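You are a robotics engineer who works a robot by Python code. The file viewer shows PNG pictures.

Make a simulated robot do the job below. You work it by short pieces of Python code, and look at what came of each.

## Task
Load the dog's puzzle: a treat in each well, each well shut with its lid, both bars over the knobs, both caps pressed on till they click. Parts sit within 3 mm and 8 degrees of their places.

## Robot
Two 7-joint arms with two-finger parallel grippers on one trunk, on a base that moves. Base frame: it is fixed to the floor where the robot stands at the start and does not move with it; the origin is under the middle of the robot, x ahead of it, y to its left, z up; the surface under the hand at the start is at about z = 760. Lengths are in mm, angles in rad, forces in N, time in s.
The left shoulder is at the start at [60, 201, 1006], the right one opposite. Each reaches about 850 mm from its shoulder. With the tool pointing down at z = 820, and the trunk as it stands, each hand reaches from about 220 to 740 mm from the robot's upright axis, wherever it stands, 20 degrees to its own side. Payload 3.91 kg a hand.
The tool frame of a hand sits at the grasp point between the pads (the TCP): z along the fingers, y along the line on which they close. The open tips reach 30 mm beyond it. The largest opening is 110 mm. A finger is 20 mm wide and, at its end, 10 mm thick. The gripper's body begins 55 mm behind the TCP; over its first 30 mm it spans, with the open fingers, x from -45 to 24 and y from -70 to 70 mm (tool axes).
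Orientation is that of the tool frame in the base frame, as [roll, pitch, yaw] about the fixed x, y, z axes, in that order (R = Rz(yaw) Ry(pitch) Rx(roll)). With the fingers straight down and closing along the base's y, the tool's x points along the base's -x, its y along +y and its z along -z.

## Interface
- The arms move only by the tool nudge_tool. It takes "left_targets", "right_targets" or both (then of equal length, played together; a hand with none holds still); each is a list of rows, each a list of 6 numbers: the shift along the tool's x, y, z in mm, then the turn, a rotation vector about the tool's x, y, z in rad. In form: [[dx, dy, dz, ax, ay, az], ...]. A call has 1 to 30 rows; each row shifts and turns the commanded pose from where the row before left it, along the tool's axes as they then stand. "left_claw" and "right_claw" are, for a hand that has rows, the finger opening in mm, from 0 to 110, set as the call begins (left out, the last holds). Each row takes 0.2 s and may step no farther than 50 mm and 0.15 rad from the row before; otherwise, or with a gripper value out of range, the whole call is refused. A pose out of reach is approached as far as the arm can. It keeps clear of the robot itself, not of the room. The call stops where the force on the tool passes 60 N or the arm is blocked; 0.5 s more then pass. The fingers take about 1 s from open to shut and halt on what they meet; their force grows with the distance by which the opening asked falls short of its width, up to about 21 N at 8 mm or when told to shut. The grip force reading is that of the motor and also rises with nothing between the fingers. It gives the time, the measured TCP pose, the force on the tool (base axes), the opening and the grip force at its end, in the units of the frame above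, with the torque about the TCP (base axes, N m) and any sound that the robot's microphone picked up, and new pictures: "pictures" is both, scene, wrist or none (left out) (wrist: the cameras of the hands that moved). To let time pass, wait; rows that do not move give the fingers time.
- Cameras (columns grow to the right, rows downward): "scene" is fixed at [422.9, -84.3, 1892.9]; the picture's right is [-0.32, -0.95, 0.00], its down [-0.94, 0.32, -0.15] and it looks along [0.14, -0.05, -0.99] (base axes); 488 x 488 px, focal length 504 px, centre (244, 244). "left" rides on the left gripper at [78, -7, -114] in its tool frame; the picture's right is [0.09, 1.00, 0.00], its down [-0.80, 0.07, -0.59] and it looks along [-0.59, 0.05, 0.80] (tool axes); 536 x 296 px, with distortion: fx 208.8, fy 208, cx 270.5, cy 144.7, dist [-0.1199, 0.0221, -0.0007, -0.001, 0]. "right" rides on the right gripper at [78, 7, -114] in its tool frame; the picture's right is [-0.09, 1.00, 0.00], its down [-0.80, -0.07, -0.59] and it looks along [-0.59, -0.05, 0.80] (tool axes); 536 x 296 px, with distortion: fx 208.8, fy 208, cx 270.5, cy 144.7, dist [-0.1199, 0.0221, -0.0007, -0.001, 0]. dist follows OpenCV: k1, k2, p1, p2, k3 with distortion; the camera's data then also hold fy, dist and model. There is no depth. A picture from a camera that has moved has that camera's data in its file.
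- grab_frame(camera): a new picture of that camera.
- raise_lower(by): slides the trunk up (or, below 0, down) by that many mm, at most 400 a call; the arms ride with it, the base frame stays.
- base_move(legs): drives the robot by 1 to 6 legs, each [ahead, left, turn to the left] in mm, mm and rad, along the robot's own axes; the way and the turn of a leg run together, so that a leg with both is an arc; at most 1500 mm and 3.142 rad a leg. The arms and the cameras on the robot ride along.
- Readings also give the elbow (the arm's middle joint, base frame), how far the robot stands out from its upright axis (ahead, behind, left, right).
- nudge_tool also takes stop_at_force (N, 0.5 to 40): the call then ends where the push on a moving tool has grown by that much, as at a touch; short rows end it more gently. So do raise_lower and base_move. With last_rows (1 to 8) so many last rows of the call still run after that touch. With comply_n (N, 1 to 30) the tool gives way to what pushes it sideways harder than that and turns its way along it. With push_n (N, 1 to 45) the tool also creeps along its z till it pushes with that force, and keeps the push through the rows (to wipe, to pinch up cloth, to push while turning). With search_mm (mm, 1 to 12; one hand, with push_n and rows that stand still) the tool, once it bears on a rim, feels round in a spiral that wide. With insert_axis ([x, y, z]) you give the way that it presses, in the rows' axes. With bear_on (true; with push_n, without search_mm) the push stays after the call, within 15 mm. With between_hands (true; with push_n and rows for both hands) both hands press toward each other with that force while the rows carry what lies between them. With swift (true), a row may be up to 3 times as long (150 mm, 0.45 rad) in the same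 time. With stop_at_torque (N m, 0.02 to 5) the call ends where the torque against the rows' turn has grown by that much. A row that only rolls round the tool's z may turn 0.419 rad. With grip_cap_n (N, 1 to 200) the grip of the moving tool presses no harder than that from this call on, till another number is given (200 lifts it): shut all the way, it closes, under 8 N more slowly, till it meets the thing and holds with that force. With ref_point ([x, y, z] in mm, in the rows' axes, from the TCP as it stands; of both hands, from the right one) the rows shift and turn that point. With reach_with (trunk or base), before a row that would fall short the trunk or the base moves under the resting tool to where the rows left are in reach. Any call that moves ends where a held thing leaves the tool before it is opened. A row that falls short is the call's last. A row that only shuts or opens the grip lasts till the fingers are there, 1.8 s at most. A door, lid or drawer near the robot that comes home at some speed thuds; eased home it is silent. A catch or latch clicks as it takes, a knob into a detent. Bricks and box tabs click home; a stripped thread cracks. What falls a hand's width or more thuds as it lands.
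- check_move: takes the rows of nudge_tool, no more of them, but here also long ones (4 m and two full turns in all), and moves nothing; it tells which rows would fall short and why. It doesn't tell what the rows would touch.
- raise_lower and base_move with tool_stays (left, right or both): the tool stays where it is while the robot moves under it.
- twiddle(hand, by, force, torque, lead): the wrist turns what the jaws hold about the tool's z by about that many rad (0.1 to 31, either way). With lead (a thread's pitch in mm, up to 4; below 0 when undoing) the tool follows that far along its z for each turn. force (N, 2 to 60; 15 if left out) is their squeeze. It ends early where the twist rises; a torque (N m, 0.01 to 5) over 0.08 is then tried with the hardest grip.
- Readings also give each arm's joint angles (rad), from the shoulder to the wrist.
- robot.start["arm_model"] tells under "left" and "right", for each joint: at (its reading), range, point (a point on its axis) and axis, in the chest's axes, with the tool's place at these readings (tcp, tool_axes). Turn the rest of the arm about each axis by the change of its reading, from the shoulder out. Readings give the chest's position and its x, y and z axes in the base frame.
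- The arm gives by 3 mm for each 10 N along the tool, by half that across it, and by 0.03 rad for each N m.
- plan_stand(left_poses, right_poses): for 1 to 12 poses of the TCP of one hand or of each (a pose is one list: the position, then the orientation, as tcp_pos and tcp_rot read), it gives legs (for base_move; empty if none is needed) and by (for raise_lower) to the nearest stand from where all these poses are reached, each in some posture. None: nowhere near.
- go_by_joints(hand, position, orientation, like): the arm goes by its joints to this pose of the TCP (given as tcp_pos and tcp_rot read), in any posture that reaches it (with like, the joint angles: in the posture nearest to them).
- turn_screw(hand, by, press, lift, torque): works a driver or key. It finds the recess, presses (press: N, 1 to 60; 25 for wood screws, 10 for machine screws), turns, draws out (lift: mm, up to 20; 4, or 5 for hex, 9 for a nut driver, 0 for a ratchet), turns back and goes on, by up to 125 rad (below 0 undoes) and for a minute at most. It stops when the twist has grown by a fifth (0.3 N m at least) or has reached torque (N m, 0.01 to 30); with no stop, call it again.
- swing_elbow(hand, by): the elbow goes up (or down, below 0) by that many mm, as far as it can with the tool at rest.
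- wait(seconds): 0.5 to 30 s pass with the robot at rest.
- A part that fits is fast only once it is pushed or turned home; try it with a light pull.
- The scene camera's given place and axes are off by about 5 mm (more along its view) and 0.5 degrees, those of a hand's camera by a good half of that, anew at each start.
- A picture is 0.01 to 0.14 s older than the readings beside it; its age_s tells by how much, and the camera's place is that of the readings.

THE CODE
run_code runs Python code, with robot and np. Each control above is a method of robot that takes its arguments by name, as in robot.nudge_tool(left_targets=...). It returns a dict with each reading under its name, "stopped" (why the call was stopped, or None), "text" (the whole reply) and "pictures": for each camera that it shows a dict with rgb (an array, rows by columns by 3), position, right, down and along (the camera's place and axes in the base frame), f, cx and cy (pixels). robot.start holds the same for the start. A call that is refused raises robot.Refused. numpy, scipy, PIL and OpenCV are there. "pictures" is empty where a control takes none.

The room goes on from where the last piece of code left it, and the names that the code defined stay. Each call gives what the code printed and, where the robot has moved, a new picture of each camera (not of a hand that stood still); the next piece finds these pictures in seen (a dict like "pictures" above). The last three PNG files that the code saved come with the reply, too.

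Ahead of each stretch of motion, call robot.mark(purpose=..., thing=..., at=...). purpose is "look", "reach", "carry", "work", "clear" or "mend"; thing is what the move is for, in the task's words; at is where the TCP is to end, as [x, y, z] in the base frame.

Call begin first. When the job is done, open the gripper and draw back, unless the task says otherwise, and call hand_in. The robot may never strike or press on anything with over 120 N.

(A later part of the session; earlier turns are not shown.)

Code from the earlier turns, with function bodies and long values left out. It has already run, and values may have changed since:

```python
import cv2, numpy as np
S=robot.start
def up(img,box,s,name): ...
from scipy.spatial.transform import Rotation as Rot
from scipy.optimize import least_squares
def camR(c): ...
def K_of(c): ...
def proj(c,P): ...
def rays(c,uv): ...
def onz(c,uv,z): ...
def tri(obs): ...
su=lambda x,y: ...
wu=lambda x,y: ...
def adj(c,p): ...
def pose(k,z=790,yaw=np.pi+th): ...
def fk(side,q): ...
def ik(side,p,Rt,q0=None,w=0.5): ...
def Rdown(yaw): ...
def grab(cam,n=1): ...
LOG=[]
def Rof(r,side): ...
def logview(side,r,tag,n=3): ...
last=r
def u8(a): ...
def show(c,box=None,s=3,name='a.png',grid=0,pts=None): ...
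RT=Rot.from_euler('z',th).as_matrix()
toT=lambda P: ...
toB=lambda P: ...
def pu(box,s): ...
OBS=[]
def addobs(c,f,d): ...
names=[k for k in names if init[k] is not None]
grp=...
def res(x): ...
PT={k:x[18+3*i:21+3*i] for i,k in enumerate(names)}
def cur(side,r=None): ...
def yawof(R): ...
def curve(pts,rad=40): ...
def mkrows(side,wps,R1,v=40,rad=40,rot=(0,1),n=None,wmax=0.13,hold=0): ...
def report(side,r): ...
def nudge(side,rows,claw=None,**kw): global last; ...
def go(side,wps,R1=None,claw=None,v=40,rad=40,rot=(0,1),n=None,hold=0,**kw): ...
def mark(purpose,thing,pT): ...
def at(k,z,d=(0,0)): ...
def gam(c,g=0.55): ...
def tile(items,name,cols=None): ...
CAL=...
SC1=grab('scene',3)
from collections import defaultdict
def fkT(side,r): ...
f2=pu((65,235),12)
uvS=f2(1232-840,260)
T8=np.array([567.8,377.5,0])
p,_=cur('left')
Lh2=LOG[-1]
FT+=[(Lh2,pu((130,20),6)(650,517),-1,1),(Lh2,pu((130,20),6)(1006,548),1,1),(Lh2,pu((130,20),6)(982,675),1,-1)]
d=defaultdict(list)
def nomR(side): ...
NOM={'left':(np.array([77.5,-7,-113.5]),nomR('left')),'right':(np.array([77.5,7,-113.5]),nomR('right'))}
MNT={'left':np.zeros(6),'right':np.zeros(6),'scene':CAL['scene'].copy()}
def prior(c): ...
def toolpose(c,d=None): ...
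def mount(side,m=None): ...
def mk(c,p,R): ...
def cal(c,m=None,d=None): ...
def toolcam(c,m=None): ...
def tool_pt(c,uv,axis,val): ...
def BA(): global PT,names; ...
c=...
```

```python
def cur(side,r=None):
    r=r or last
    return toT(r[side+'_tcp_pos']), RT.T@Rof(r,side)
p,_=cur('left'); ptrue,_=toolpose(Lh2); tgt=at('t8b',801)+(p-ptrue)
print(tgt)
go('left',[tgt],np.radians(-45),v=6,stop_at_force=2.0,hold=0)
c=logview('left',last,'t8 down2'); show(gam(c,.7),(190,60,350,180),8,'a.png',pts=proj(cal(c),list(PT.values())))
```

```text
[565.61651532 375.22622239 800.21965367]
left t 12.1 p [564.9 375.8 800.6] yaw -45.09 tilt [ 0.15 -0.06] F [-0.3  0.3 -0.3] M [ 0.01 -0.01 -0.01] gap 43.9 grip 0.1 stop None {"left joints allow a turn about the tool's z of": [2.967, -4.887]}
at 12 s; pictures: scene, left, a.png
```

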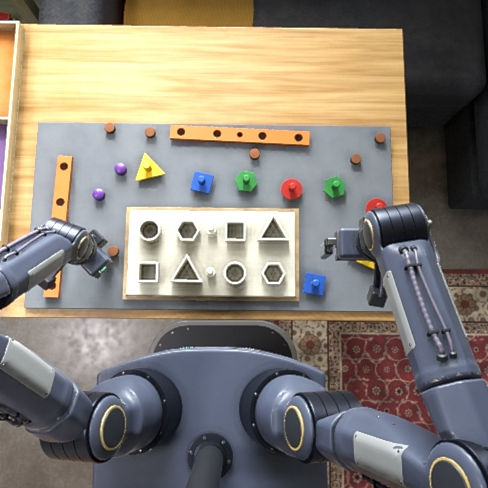

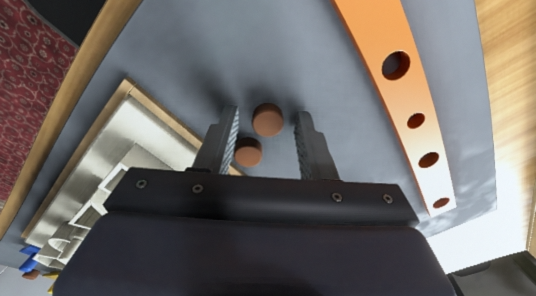

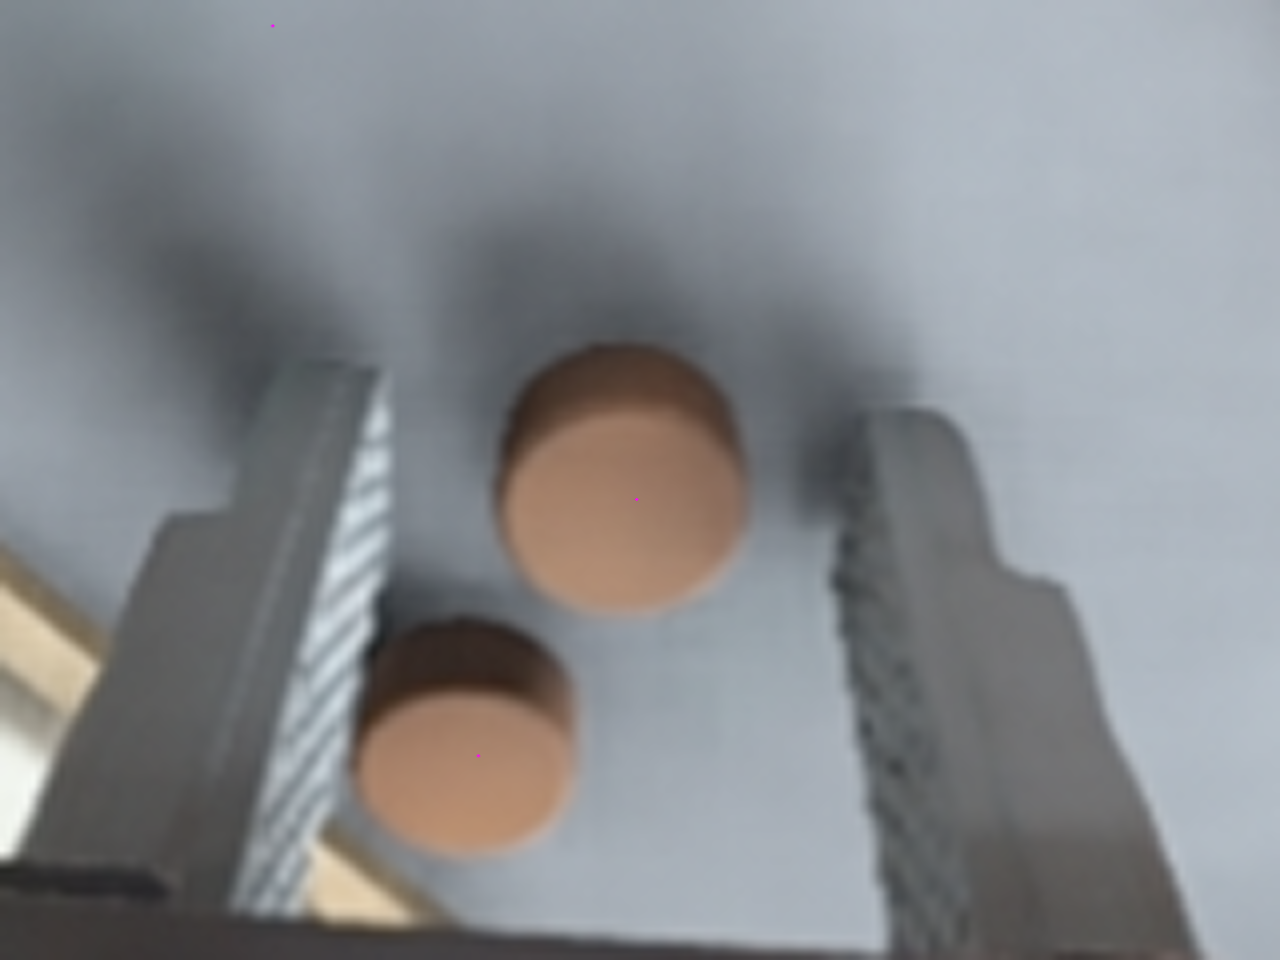

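```python
addobs(LOG[-1],pu((190,60),8),{'t8b':(626,511),'t7':(466,773)})
nudge('left',[[0.]*6],claw=0,grip_cap_n=7)
c=logview('left',last,'t8 grip2'); show(gam(c,.7),(190,60,350,180),8,'a.png')
```

```text
left t 14.3 p [564.9 375.7 800.5] yaw -45.03 tilt [0.1  0.23] F [ 1.5 -0.2 -0.1] M [ 0.   -0.01 -0.01] gap 23.0 grip 5.7 stop None {'left_mean force': [-0.07, -0.08, -0.11], 'right_mean force': [0.11, 0.0, -0.13], "left joints allow a turn about the tool's z of": [2.967, -4.887]}
at 14 s; pictures: scene, left, a.png
```

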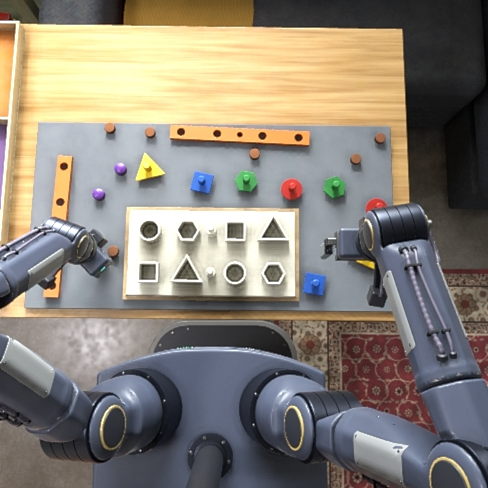

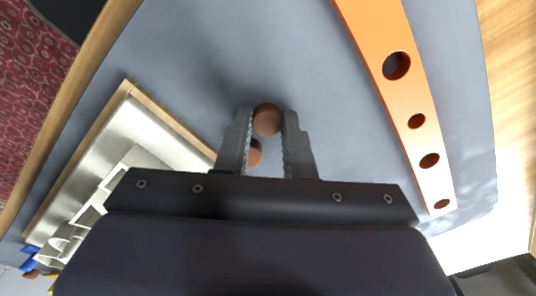

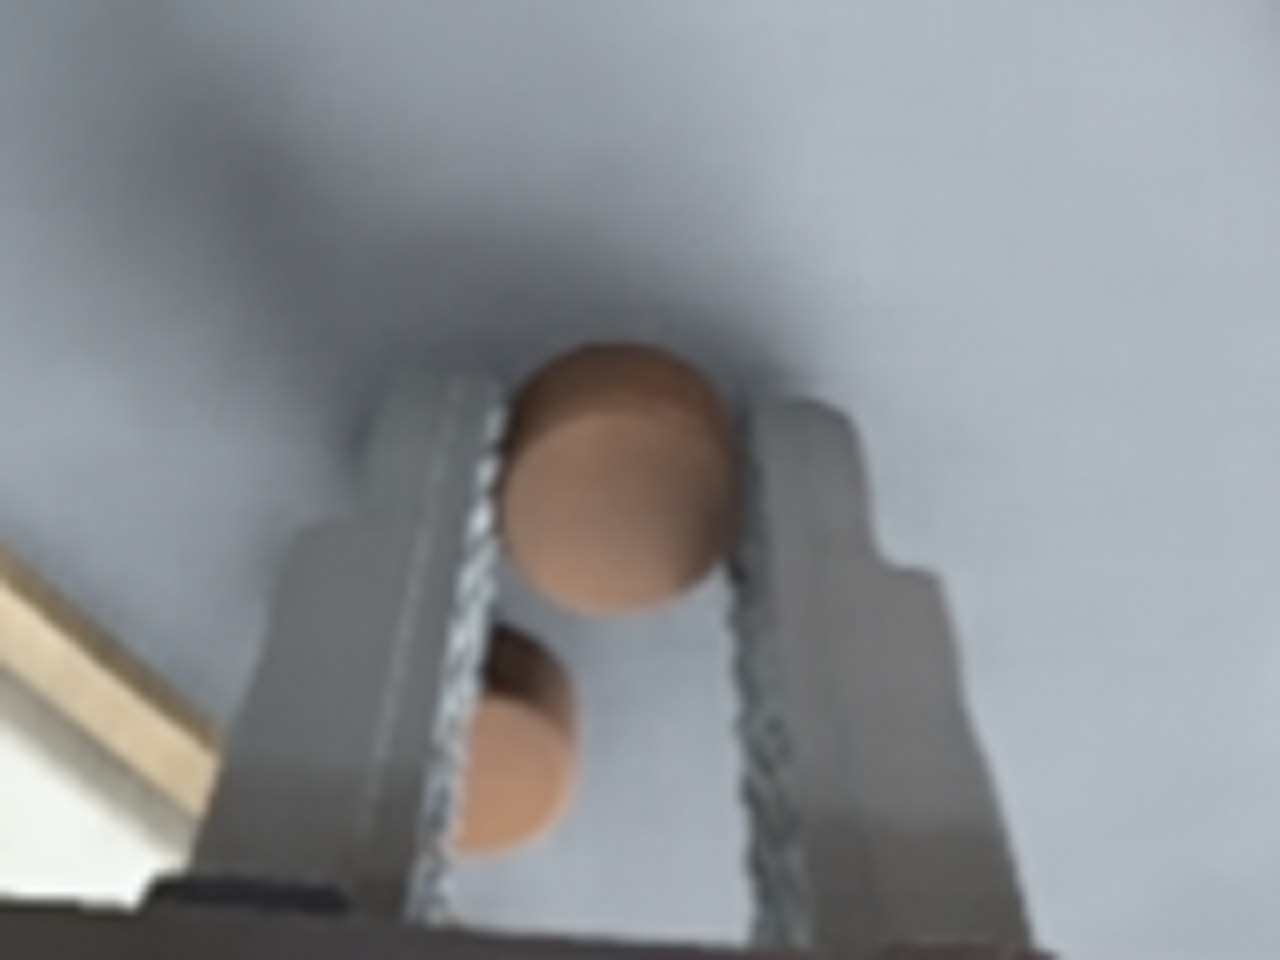

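```python
p,_=cur('left')
mark('carry','treat',at('wSqN',837))
go('left',[[p[0],p[1],872],at('wSqN',872),at('wSqN',852)],np.radians(-45),rad=[45,15])
c=logview('left',last,'t8 over'); show(gam(c,.9),(60,0,400,200),5,'a.png',pts=proj(cal(c),list(PT.values())))
```

```text
left t 16.3 p [530.6 259.5 851.9] yaw -45.03 tilt [ 0.39 -0.23] F [-0.2  0.3  0.2] M [-0.01 -0.03  0.  ] gap 23.0 grip 5.1 stop None {"left joints allow a turn about the tool's z of": [3.316, -4.712]}
at 16 s; pictures: scene, left, a.png
```

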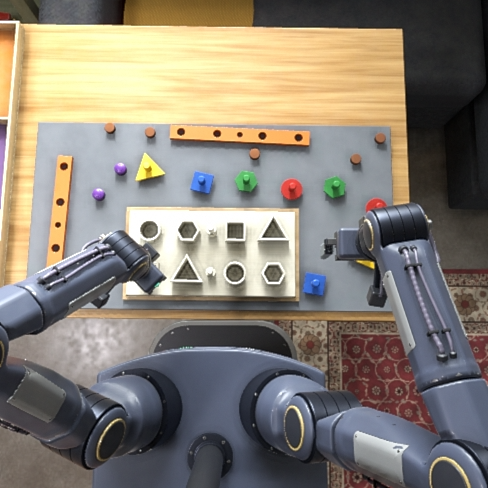

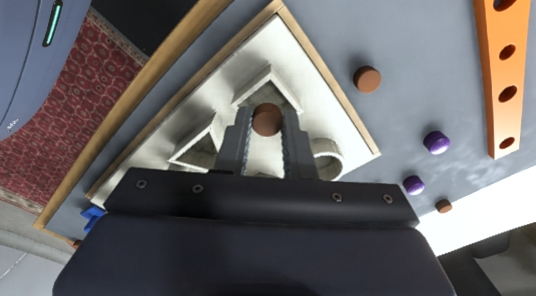

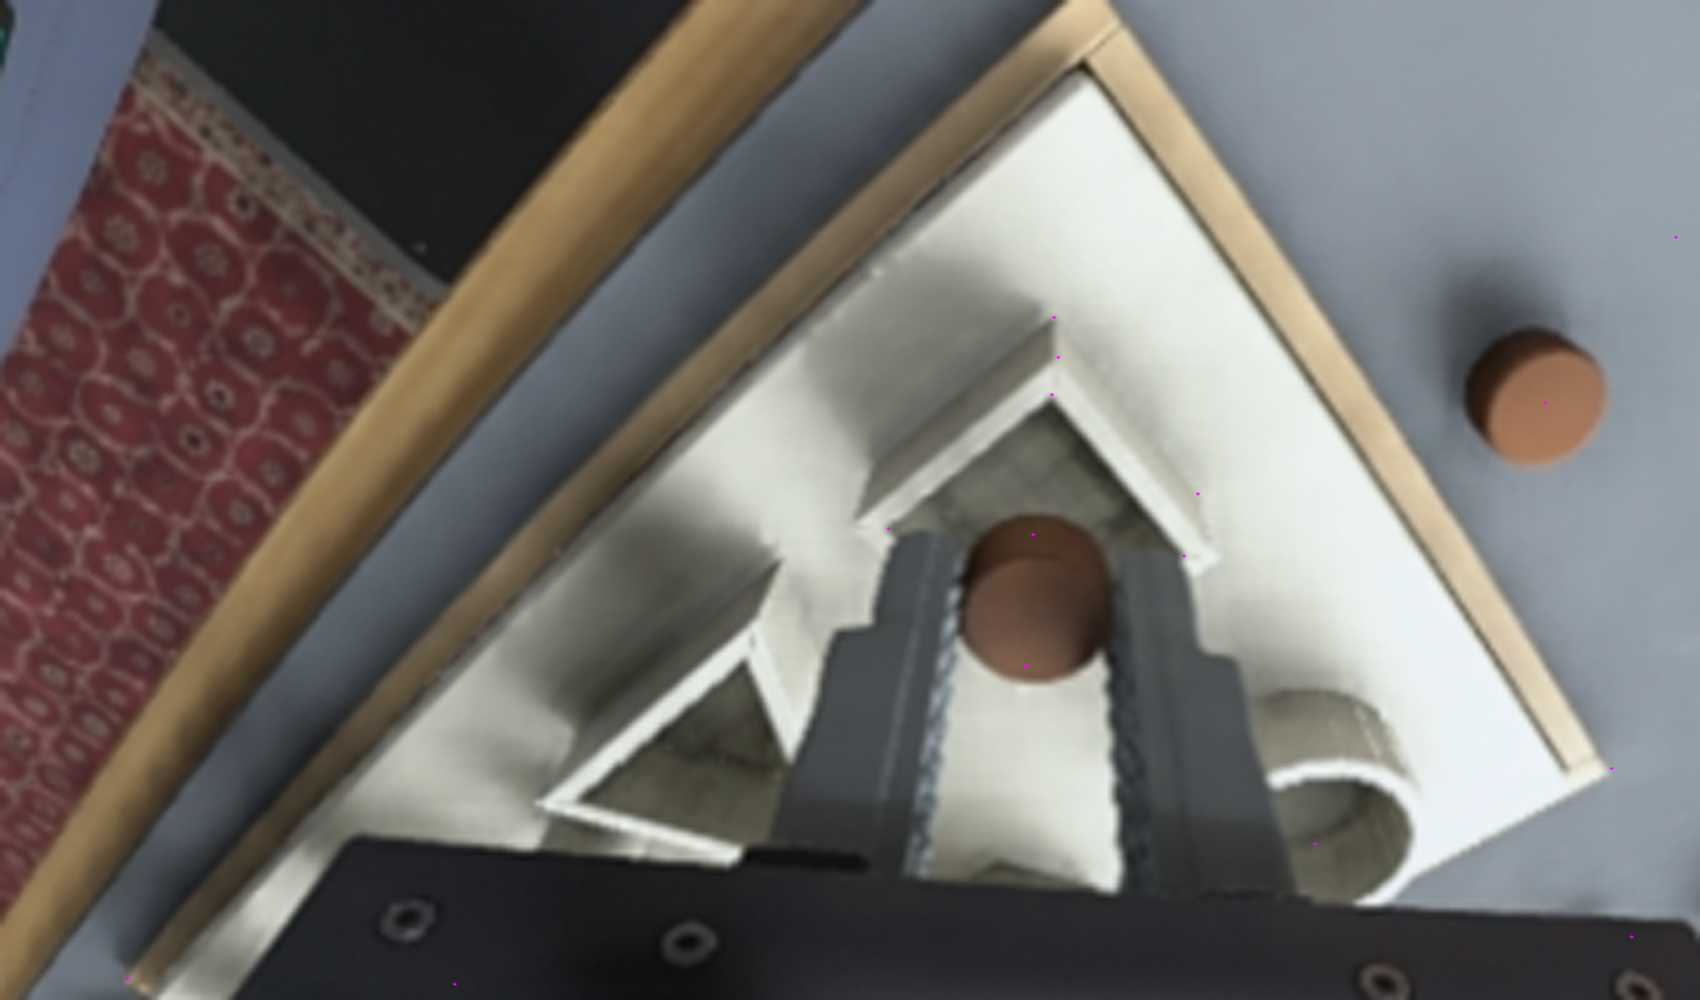

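```python
addobs(LOG[-1],pu((60,0),5),{'t7':(1541,405),'sqb0':(1054,319),'sqo0':(1054,366),'sqi1':(1050,402),'bFL':(1607,771),'bNR':(130,978)})
go('left',[at('wSqN',840)],np.radians(-45),v=6,stop_at_force=2.5)
logview('left',last,'t8 in')
mark('clear','treat',at('wSqN',840))
nudge('left',[[0.]*6],claw=38)
c=logview('left',last,'t8 rel'); show(gam(c,.8),(180,40,360,180),6,'a.png')
p,_=cur('left')
mark('reach','treat',at('t7',801))
go('left',[[p[0],p[1],862],at('t7',862),at('t7',825)],np.radians(-75),claw=40,rad=[18,30],v=35)
c=logview('left',last,'t7 hover'); show(gam(c,.9),(60,0,400,200),5,'b.png',pts=proj(cal(c),list(PT.values())))
```

```text
left t 17.4 p [529.9 262.6 839.2] yaw -44.98 tilt [-0.43  0.27] F [ 0.1 -0.3  0.5] M [-0.01  0.02  0.03] gap 23.0 grip 5.4 stop None {"left joints allow a turn about the tool's z of": [3.316, -4.712]}
left t 18.2 p [530.  262.4 839. ] yaw -44.98 tilt [-0.51  0.35] F [0.2 1.1 0.4] M [ 0.01 -0.02 -0.01] gap 38.0 grip 0.2 stop None {'left_mean force': [-0.3, 0.09, 0.04], 'right_mean force': [0.09, -0.37, 0.13], "left joints allow a turn about the tool's z of": [3.316, -4.712]}
left t 20.2 p [577.5 342.7 826.9] yaw -74.77 tilt [ 0.44 -0.09] F [0.3 0.4 1. ] M [ 0.01  0.03 -0.01] gap 39.8 grip 0.0 stop None {"left joints allow a turn about the tool's z of": [2.443, -5.411]}
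at 20 s; pictures: scene, left, a.png, b.png
```

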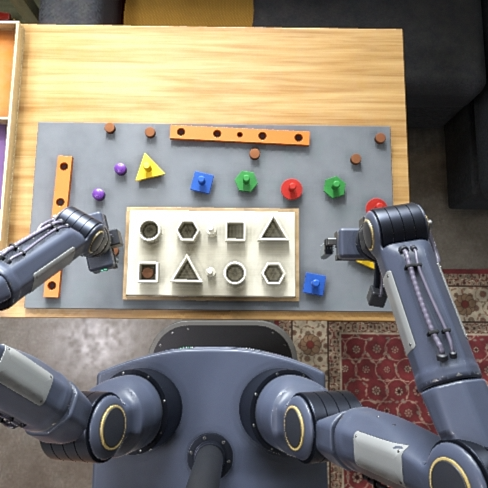

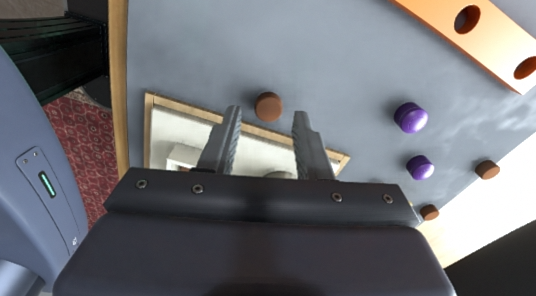

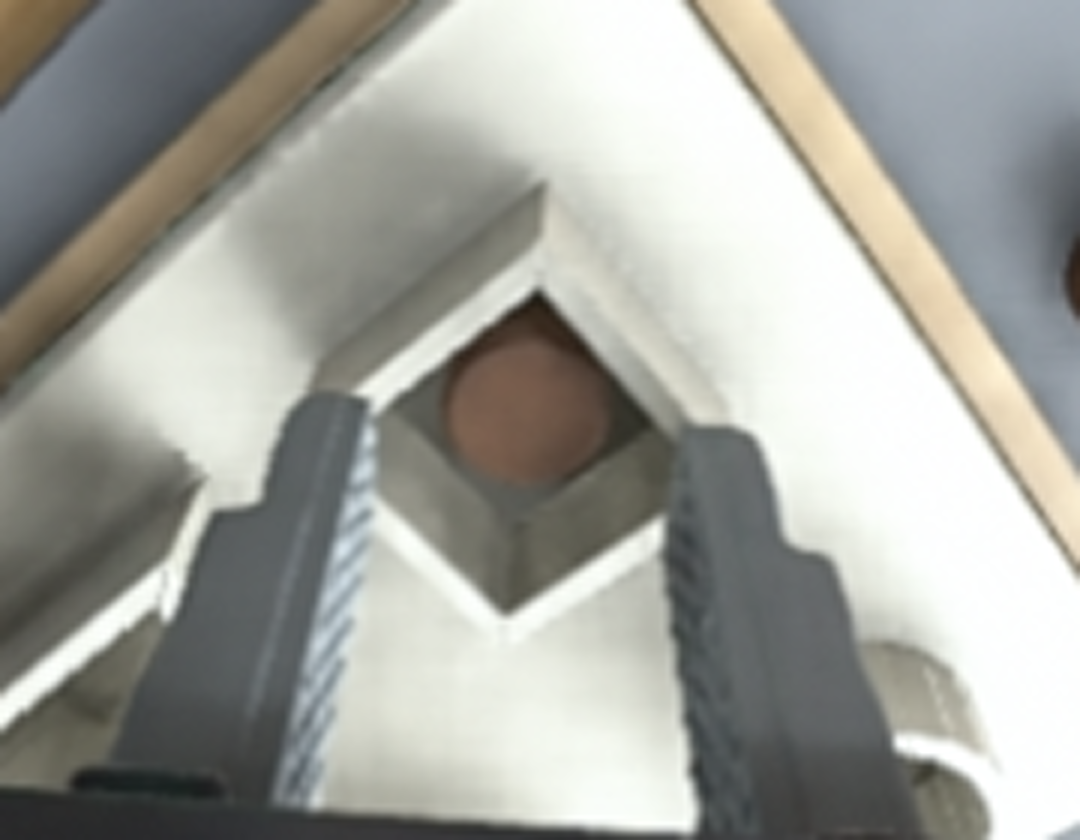

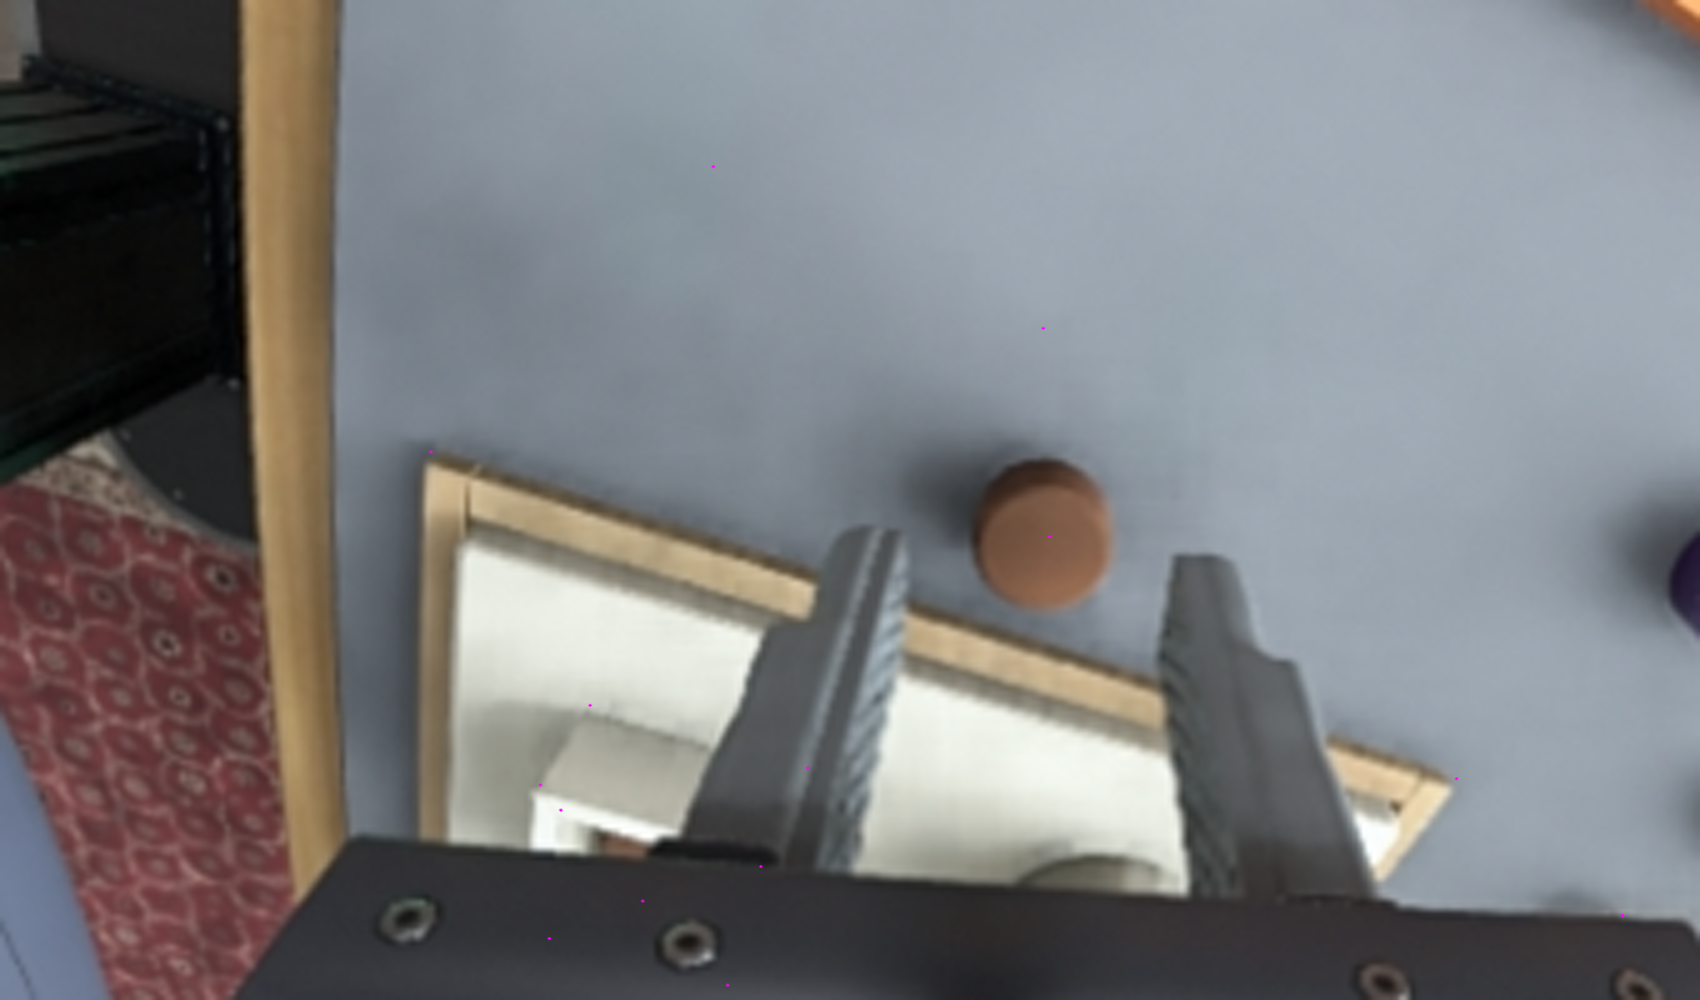

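```python
Lt7=LOG[-1]
addobs(Lt7,pu((60,0),5),{'t7':(1046,546),'bNL':(426,462),'bFL':(1452,783),'sqb0':(584,714),'sqo0':(534,793)})
addobs(LOG[-2],pu((180,40),6),{'sqb0':(546,182),'sqo0':(541,243),'sqi1':(538,290),'sqi3':(507,613)})
FT+=[(Lt7,pu((60,0),5)(908,533),-1,1),(Lt7,pu((60,0),5)(1173,556),1,1),(Lt7,pu((60,0),5)(1158,660),1,-1)]
BA()
print({k:np.round(PT[k],1).tolist() for k in ['t1','t2','t8b','t7','bL3','bNL','matNL','wSqN','wCirF','wHexF','triL','bLb0','sqb0']})
show(gam(Lt7,.9),(370,70,520,230),7,'b.png',pts=proj(cal(Lt7),list(PT.values())))
```

```text
right stand vs tcp [-0.7  0.3 -0.6] [-0.4  0.2 -0.1] vs cam [0.5 0.8 0.4] [ 0.6 -0.5  0. ]
left stand vs tcp [ 0.6 -0.6 -0.2] [-2.9 -0.2  0.2] vs cam [-0.3  0.3  0.1] [ 1.   0.5 -0.8]
left start vs tcp [-0.4 -0.2  0.9] [ 1.  -0.6 -0.1] vs cam [-0.2  0.   0.8] [ 0.4  0.5 -1.7]
right start vs tcp [0.  0.4 0. ] [-0.3 -0.2  1.1] vs cam [ 1.1 -0.5  0.3] [ 0.2  0.7 -0.1]
left t8 hover vs tcp [ 0.8 -0.8 -0.8] [ 2.4 -0.1 -0.6] vs cam [ 0.1 -1.8 -0.3] [-1.6  0.2  1.9]
left t8 grip vs tcp [-0.1 -1.7 -0.5] [-0.7  0.   0.4] vs cam [-0.5 -1.6  1. ] [ 0.2 -0.3  0.6]
left t8 hover2 vs tcp [0.8 0.6 1. ] [-0.1  1.   1.3] vs cam [-0.1 -0.3 -0.7] [-0.6 -0.3  0.7]
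left t8 down2 vs tcp [ 0.3  0.2 -0.4] [ 0.3 -0.5  0.8] vs cam [-0.8  1.4 -0.7] [ 0.1  0.7 -0.7]
left t8 over vs tcp [-0.4  1.   0.2] [-1.  -0.3  0.5] vs cam [-0.2 -1.   0.6] [-0.2  0.3 -1. ]
left t7 hover vs tcp [ 0.4  0.8 -1. ] [-0.8 -0.5 -0.5] vs cam [ 0.  -0.3 -0. ] [ 1.4 -0.8 -0.4]
left t8 rel vs tcp [-0.6 -0.   0.5] [-0.  -0.9 -0.3] vs cam [-0.4 -1.3  0.2] [-0.4  1.  -0. ]
{'left': array([ 2.6322,  2.6219,  3.1141,  0.0002, -0.0048, -0.0017]), 'right': array([ 0.2103,  0.4102, -0.1215,  0.    ,  0.0007, -0.0048]), 'scene': array([ -2.0811,   2.2003, -12.692 ,  -0.008 ,   0.0015,  -0.0096])} 9.391024343434774 0.7976563708234303
{'t1': [862.4, 361.6, 775.7], 't2': [852.8, 268.9, 775.7], 't8b': [566.0, 376.2, 775.7], 't7': [579.3, 343.1, 775.8], 'bL3': [585.0, 470.1, 776.2], 'bNL': [473.1, 320.0, 769.9], 'matNL': [455.2, 534.8, 763.2], 'wSqN': [528.8, 260.4, 803.5], 'wCirF': [620.9, 259.4, 803.6], 'wHexF': [620.4, 176.3, 803.6], 'triL': [766.5, 270.3, 800.8], 'bLb0': [477.4, 458.9, 765.1], 'sqb0': [508.4, 282.6, 779.5]}
at 20 s; pictures: b.png
```

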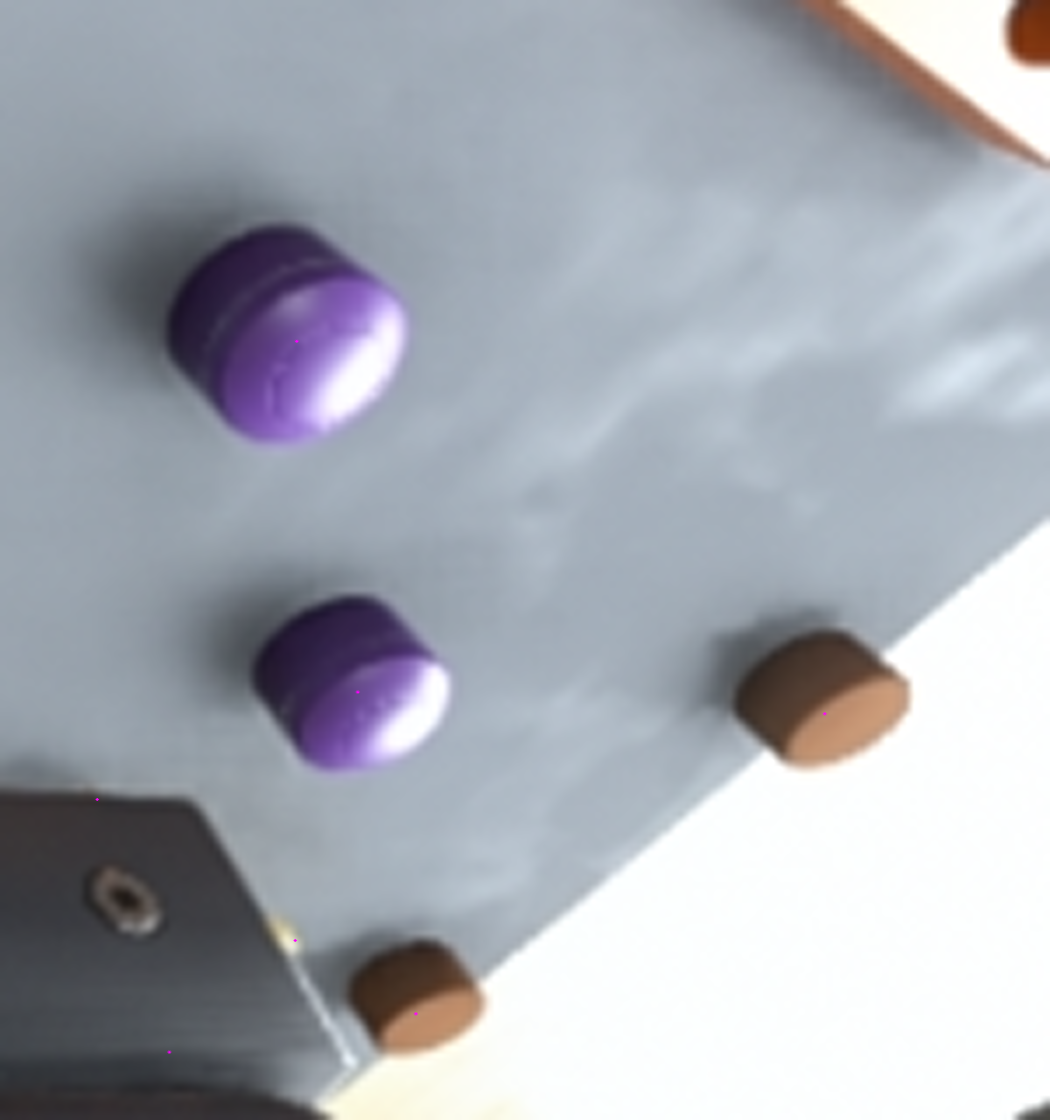

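```python
addobs(Lt7,pu((370,70),7),{'t1':(846,720),'t2':(433,1020)})
# filtered estimate of the commanded pose
EST={}
for s_ in ('left','right'): EST[s_]=cur(s_)
EST['left']=(toolpose(Lt7)[0],Rdown(np.radians(-74.9)))
def meas(side,r=None):
    r=r or last
    return toT(r[side+'_tcp_pos']), RT.T@Rof(r,side)
def cur(side,r=None): return EST[side] if r is None else meas(side,r)
def nudge(side,rows,claw=None,reset=False,**kw):
    global last
    a={side+'_targets':rows}
    if claw is not None: a[side+'_claw']=float(claw)
    r=robot.nudge_tool(**a,**kw); last=r
    p,R=EST[side]
    for w in rows: p=p+R@np.array(w[:3]); R=R@Rot.from_rotvec(w[3:]).as_matrix()
    pm,Rm=meas(side,r); g=0.35 if any(any(w) for w in rows) else 0.0
    if r['stopped'] or reset or 'push_n' in kw or 'comply_n' in kw or np.linalg.norm(pm-p)>6: g=1.0
    EST[side]=(p+g*(pm-p), Rot.from_rotvec((g if g==1 else g*.6)*Rot.from_matrix(Rm@R.T).as_rotvec()).as_matrix()@R)
    report(side,r); return r
def report(side,r):
    p,R=meas(side,r); tilt=Rot.from_matrix(R@Rdown(yawof(R)).T).as_rotvec()
    extra={k:v for k,v in r.items() if k not in S and k!='pictures' and 'joints allow' not in k and not (k.endswith('mean force') and not k.startswith(side))}
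    print(side,'t',r['t'],'p',np.round(p,1),'yaw %.2f'%np.degrees(yawof(R)),'tilt',np.round(np.degrees(tilt[:2]),2),'F',np.round(toT(r[side+'_contact_force']),1),'M',np.round(toT(r[side+'_ft_torque']),2),'gap',r[side+'_finger_gap'],'grip',r[side+'_grasp_force'],'stop',r['stopped'],extra or '')
def treat_seen(c,P):
    """middle of the brown blob nearest to P, at half height"""
    im=c['rgb']; cc=cal(c); uv=proj(cc,[P[0],P[1],772])[0]
    m=((im[...,0]-im[...,2])/(im.sum(2)+20)>0.075).astype(np.uint8)
    n,lab,st,cen=cv2.connectedComponentsWithStats(m)
    ks=[k for k in range(1,n) if st[k,4]>60]
    k=min(ks,key=lambda k:np.linalg.norm(cen[k]-uv))
    return onz(cc,cen[k],772)[0],st[k,4]
def grip_treat(side,key):
    c=logview(side,last,key+' down'); P,area=treat_seen(c,PT[key]); off=P[:2]-toolpose(c)[0][:2]
    print('treat off',np.round(off,1),area)
    if np.linalg.norm(off)>4.5: return False
    nudge(side,[[0.]*6],claw=0,grip_cap_n=7)
    return 21<last[side+'_finger_gap']<25.5
print(treat_seen(Lt7,PT['t7']))
Y=np.radians(-75)
go('left',[at('t7',801.5)],Y,v=12)
PT['wTriN']=np.array([528.5,177.0,803.5])
if grip_treat('left','t7'):
    p,_=cur('left'); mark('carry','treat',at('wTriN',840))
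    go('left',[[p[0],p[1],876],at('wTriN',876),at('wTriN',850)],Y,rad=[45,18])
    c=logview('left',last,'t7 over'); show(gam(c,.9),(100,0,440,200),5,'a.png',pts=proj(cal(c),list(PT.values())))
```

```text
(array([578.88757039, 342.84530614, 772.        ]), np.int32(646))
left t 21.3 p [578.8 342.4 801.6] yaw -74.77 tilt [ 0.44 -0.09] F [-0.2 -1.   0. ] M [ 0.    0.   -0.02] gap 39.8 grip 0.0 stop None 
treat off [-0.5  0.5] 807
left t 23.4 p [578.8 342.  801.7] yaw -75.00 tilt [ 0.54 -0.01] F [-0.2  0.8  0.2] M [-0.   -0.02 -0.02] gap 22.8 grip 5.8 stop None {'left_mean force': [0.03, -0.08, -0.08]}
left t 25.9 p [529.  175.5 849.7] yaw -75.00 tilt [ 0.32 -0.07] F [-0.4 -1.  -0.9] M [-0.02 -0.02  0.03] gap 22.8 grip 5.8 stop None
at 26 s; pictures: scene, left, a.png
```

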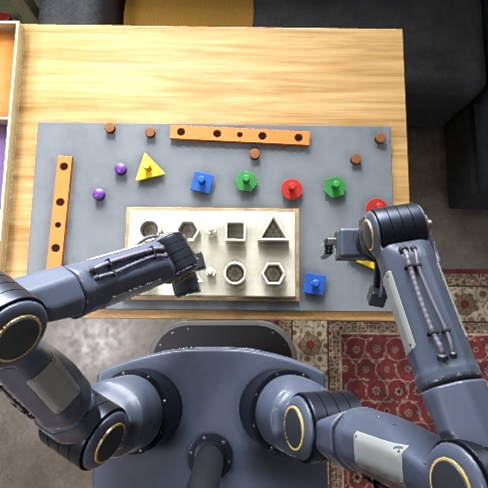

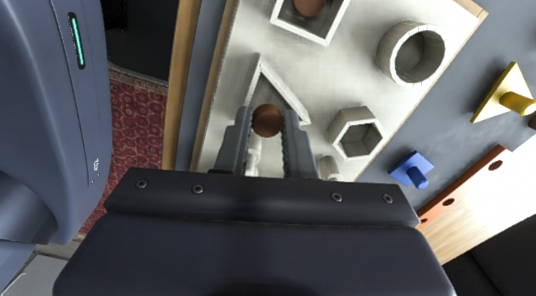

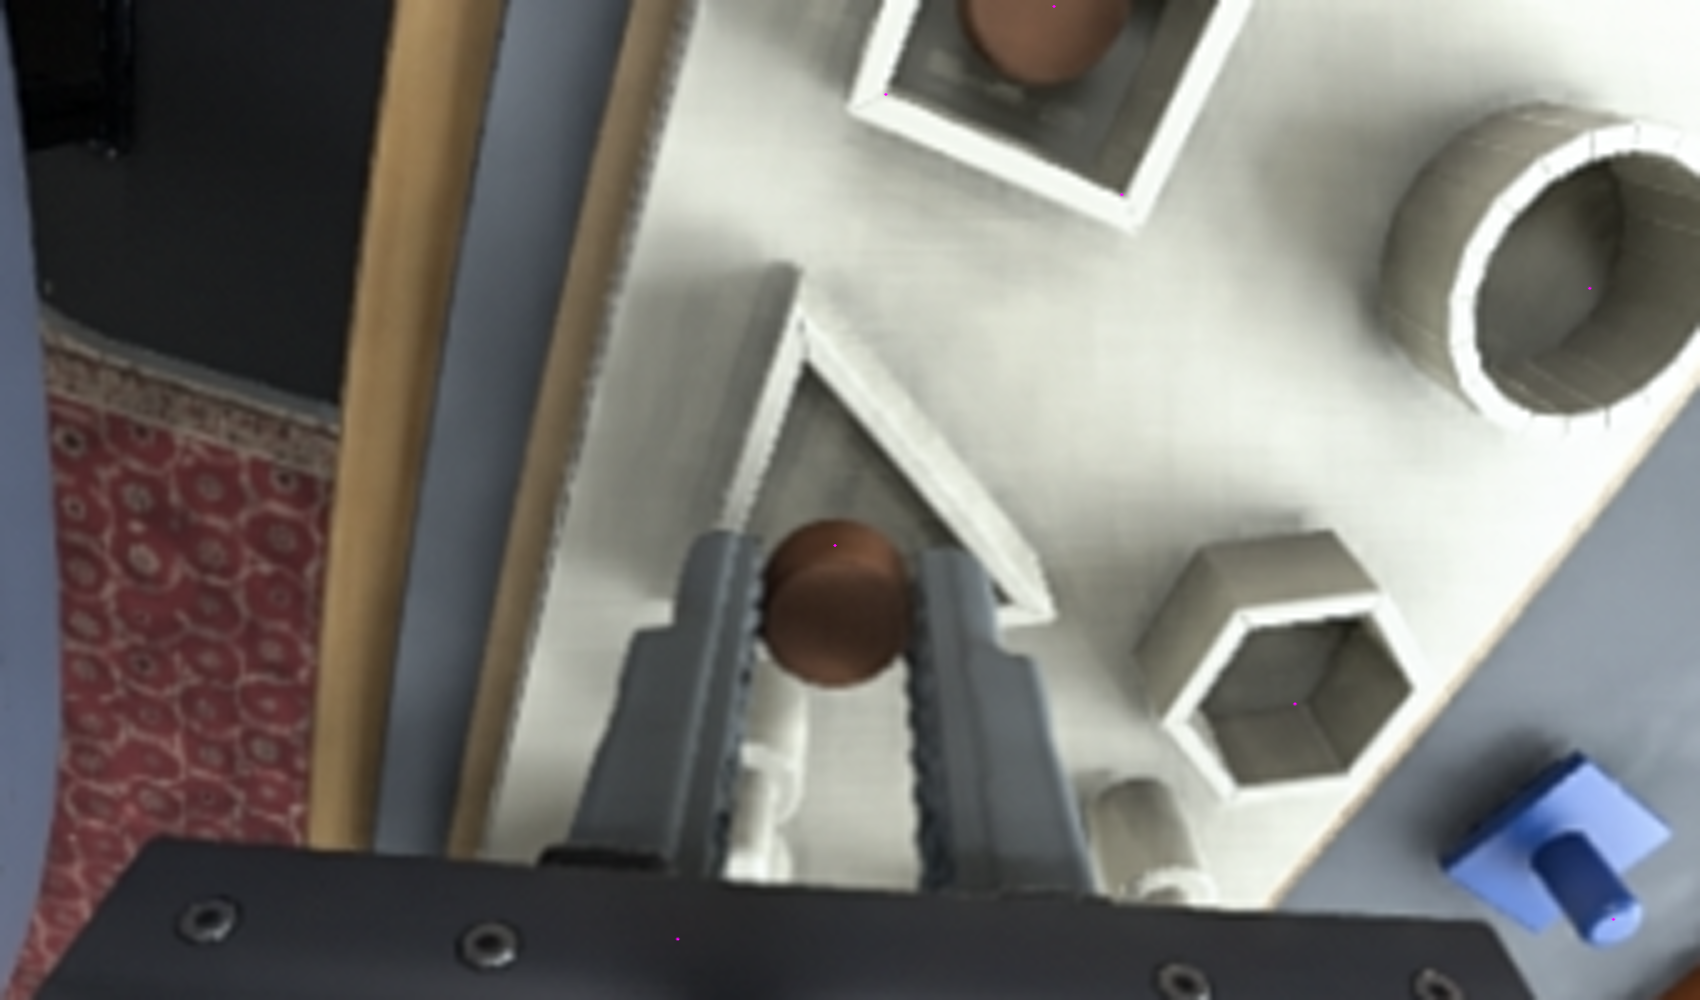

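```python
c=LOG[-1]; f=pu((100,0),5)
addobs(c,f,{'sqi0':(889,91),'sqi3':(1124,199),'wHexF':(1304,701),'sqF':(1614,924)})
cc=cal(c); q=onz(cc,[f(803,305),f(1057,616),f(806,362),f(889,91),f(1124,199)],803.8); print(q, PT['sqi0'],PT['sqi3'])
side_len=np.linalg.norm(q[0]-q[1]); print(side_len, 'centre', q[1,0]-side_len/np.sqrt(3), q[1,1], 'tool',toolpose(c)[0], 'treat in tool',tool_pt(c,f(838,627),2,21))
```

```text
[[511.08880635 212.3930941  803.8       ]
 [569.29045486 177.62418487 803.8       ]
 [514.2167055  204.52608929 803.8       ]
 [512.64669073 243.26240847 803.8       ]
 [548.19657586 242.23169178 803.8       ]] [512.32999242 242.75899855 803.60855626] [547.5789206  242.64594126 803.68571168]
67.79608350217319 centre 530.1483678044838 177.6241848727231 tool [529.45498563 175.94161666 849.40082151] treat in tool [ 0.36743223  0.22501025 21.        ]
at 26 s; pictures: none, as the robot has not moved
```

```python
PT['wTriN']=np.array([529.8,177.4,803.5])
go('left',[at('wTriN',840)],Y,v=6,stop_at_force=2.5)
def release(side,thing,claw,tag):
    mark('clear',thing,cur(side)[0]); nudge(side,[[0.]*6],claw=claw); return logview(side,last,tag)
c=release('left','treat',38,'t7 rel'); show(gam(c,.8),(180,40,360,180),6,'a.png')
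p,_=cur('left'); Y=np.radians(-30)
mark('reach','treat',at('t1',801))
go('left',[[p[0],p[1],880],at('t1',880,(-40,-20)),at('t1',850),at('t1',822)],Y,claw=44,rad=[30,40,15])
c=logview('left',last,'t1 hover'); show(gam(c,.9),(60,0,400,200),5,'b.png',pts=proj(cal(c),list(PT.values())))
print(treat_seen(c,PT['t1']),PT['t1'])
```

```text
left t 26.8 p [530.  177.8 838.9] yaw -75.00 tilt [ 0.2 -0.1] F [ 0.2 -0.2 -0.4] M [0.01 0.01 0.01] gap 22.8 grip 5.8 stop None 
left t 27.5 p [530.  177.4 838.7] yaw -75.00 tilt [ 0.2 -0.1] F [-0.2  0.   0.1] M [ 0.   -0.01 -0.01] gap 37.6 grip 0.0 stop None {'left_mean force': [-0.01, 0.05, -0.18]}
left t 30.8 p [862.3 360.9 823.1] yaw -30.42 tilt [ 0.07 -0.17] F [ 1.1  0.2 -0.4] M [0.02 0.05 0.03] gap 43.8 grip 0.1 stop None 
(array([894.18379233, 341.6084442 , 772.        ]), np.int32(3364)) [862.41573818 361.6077056  775.66869905]
at 31 s; pictures: scene, left, a.png, b.png
```

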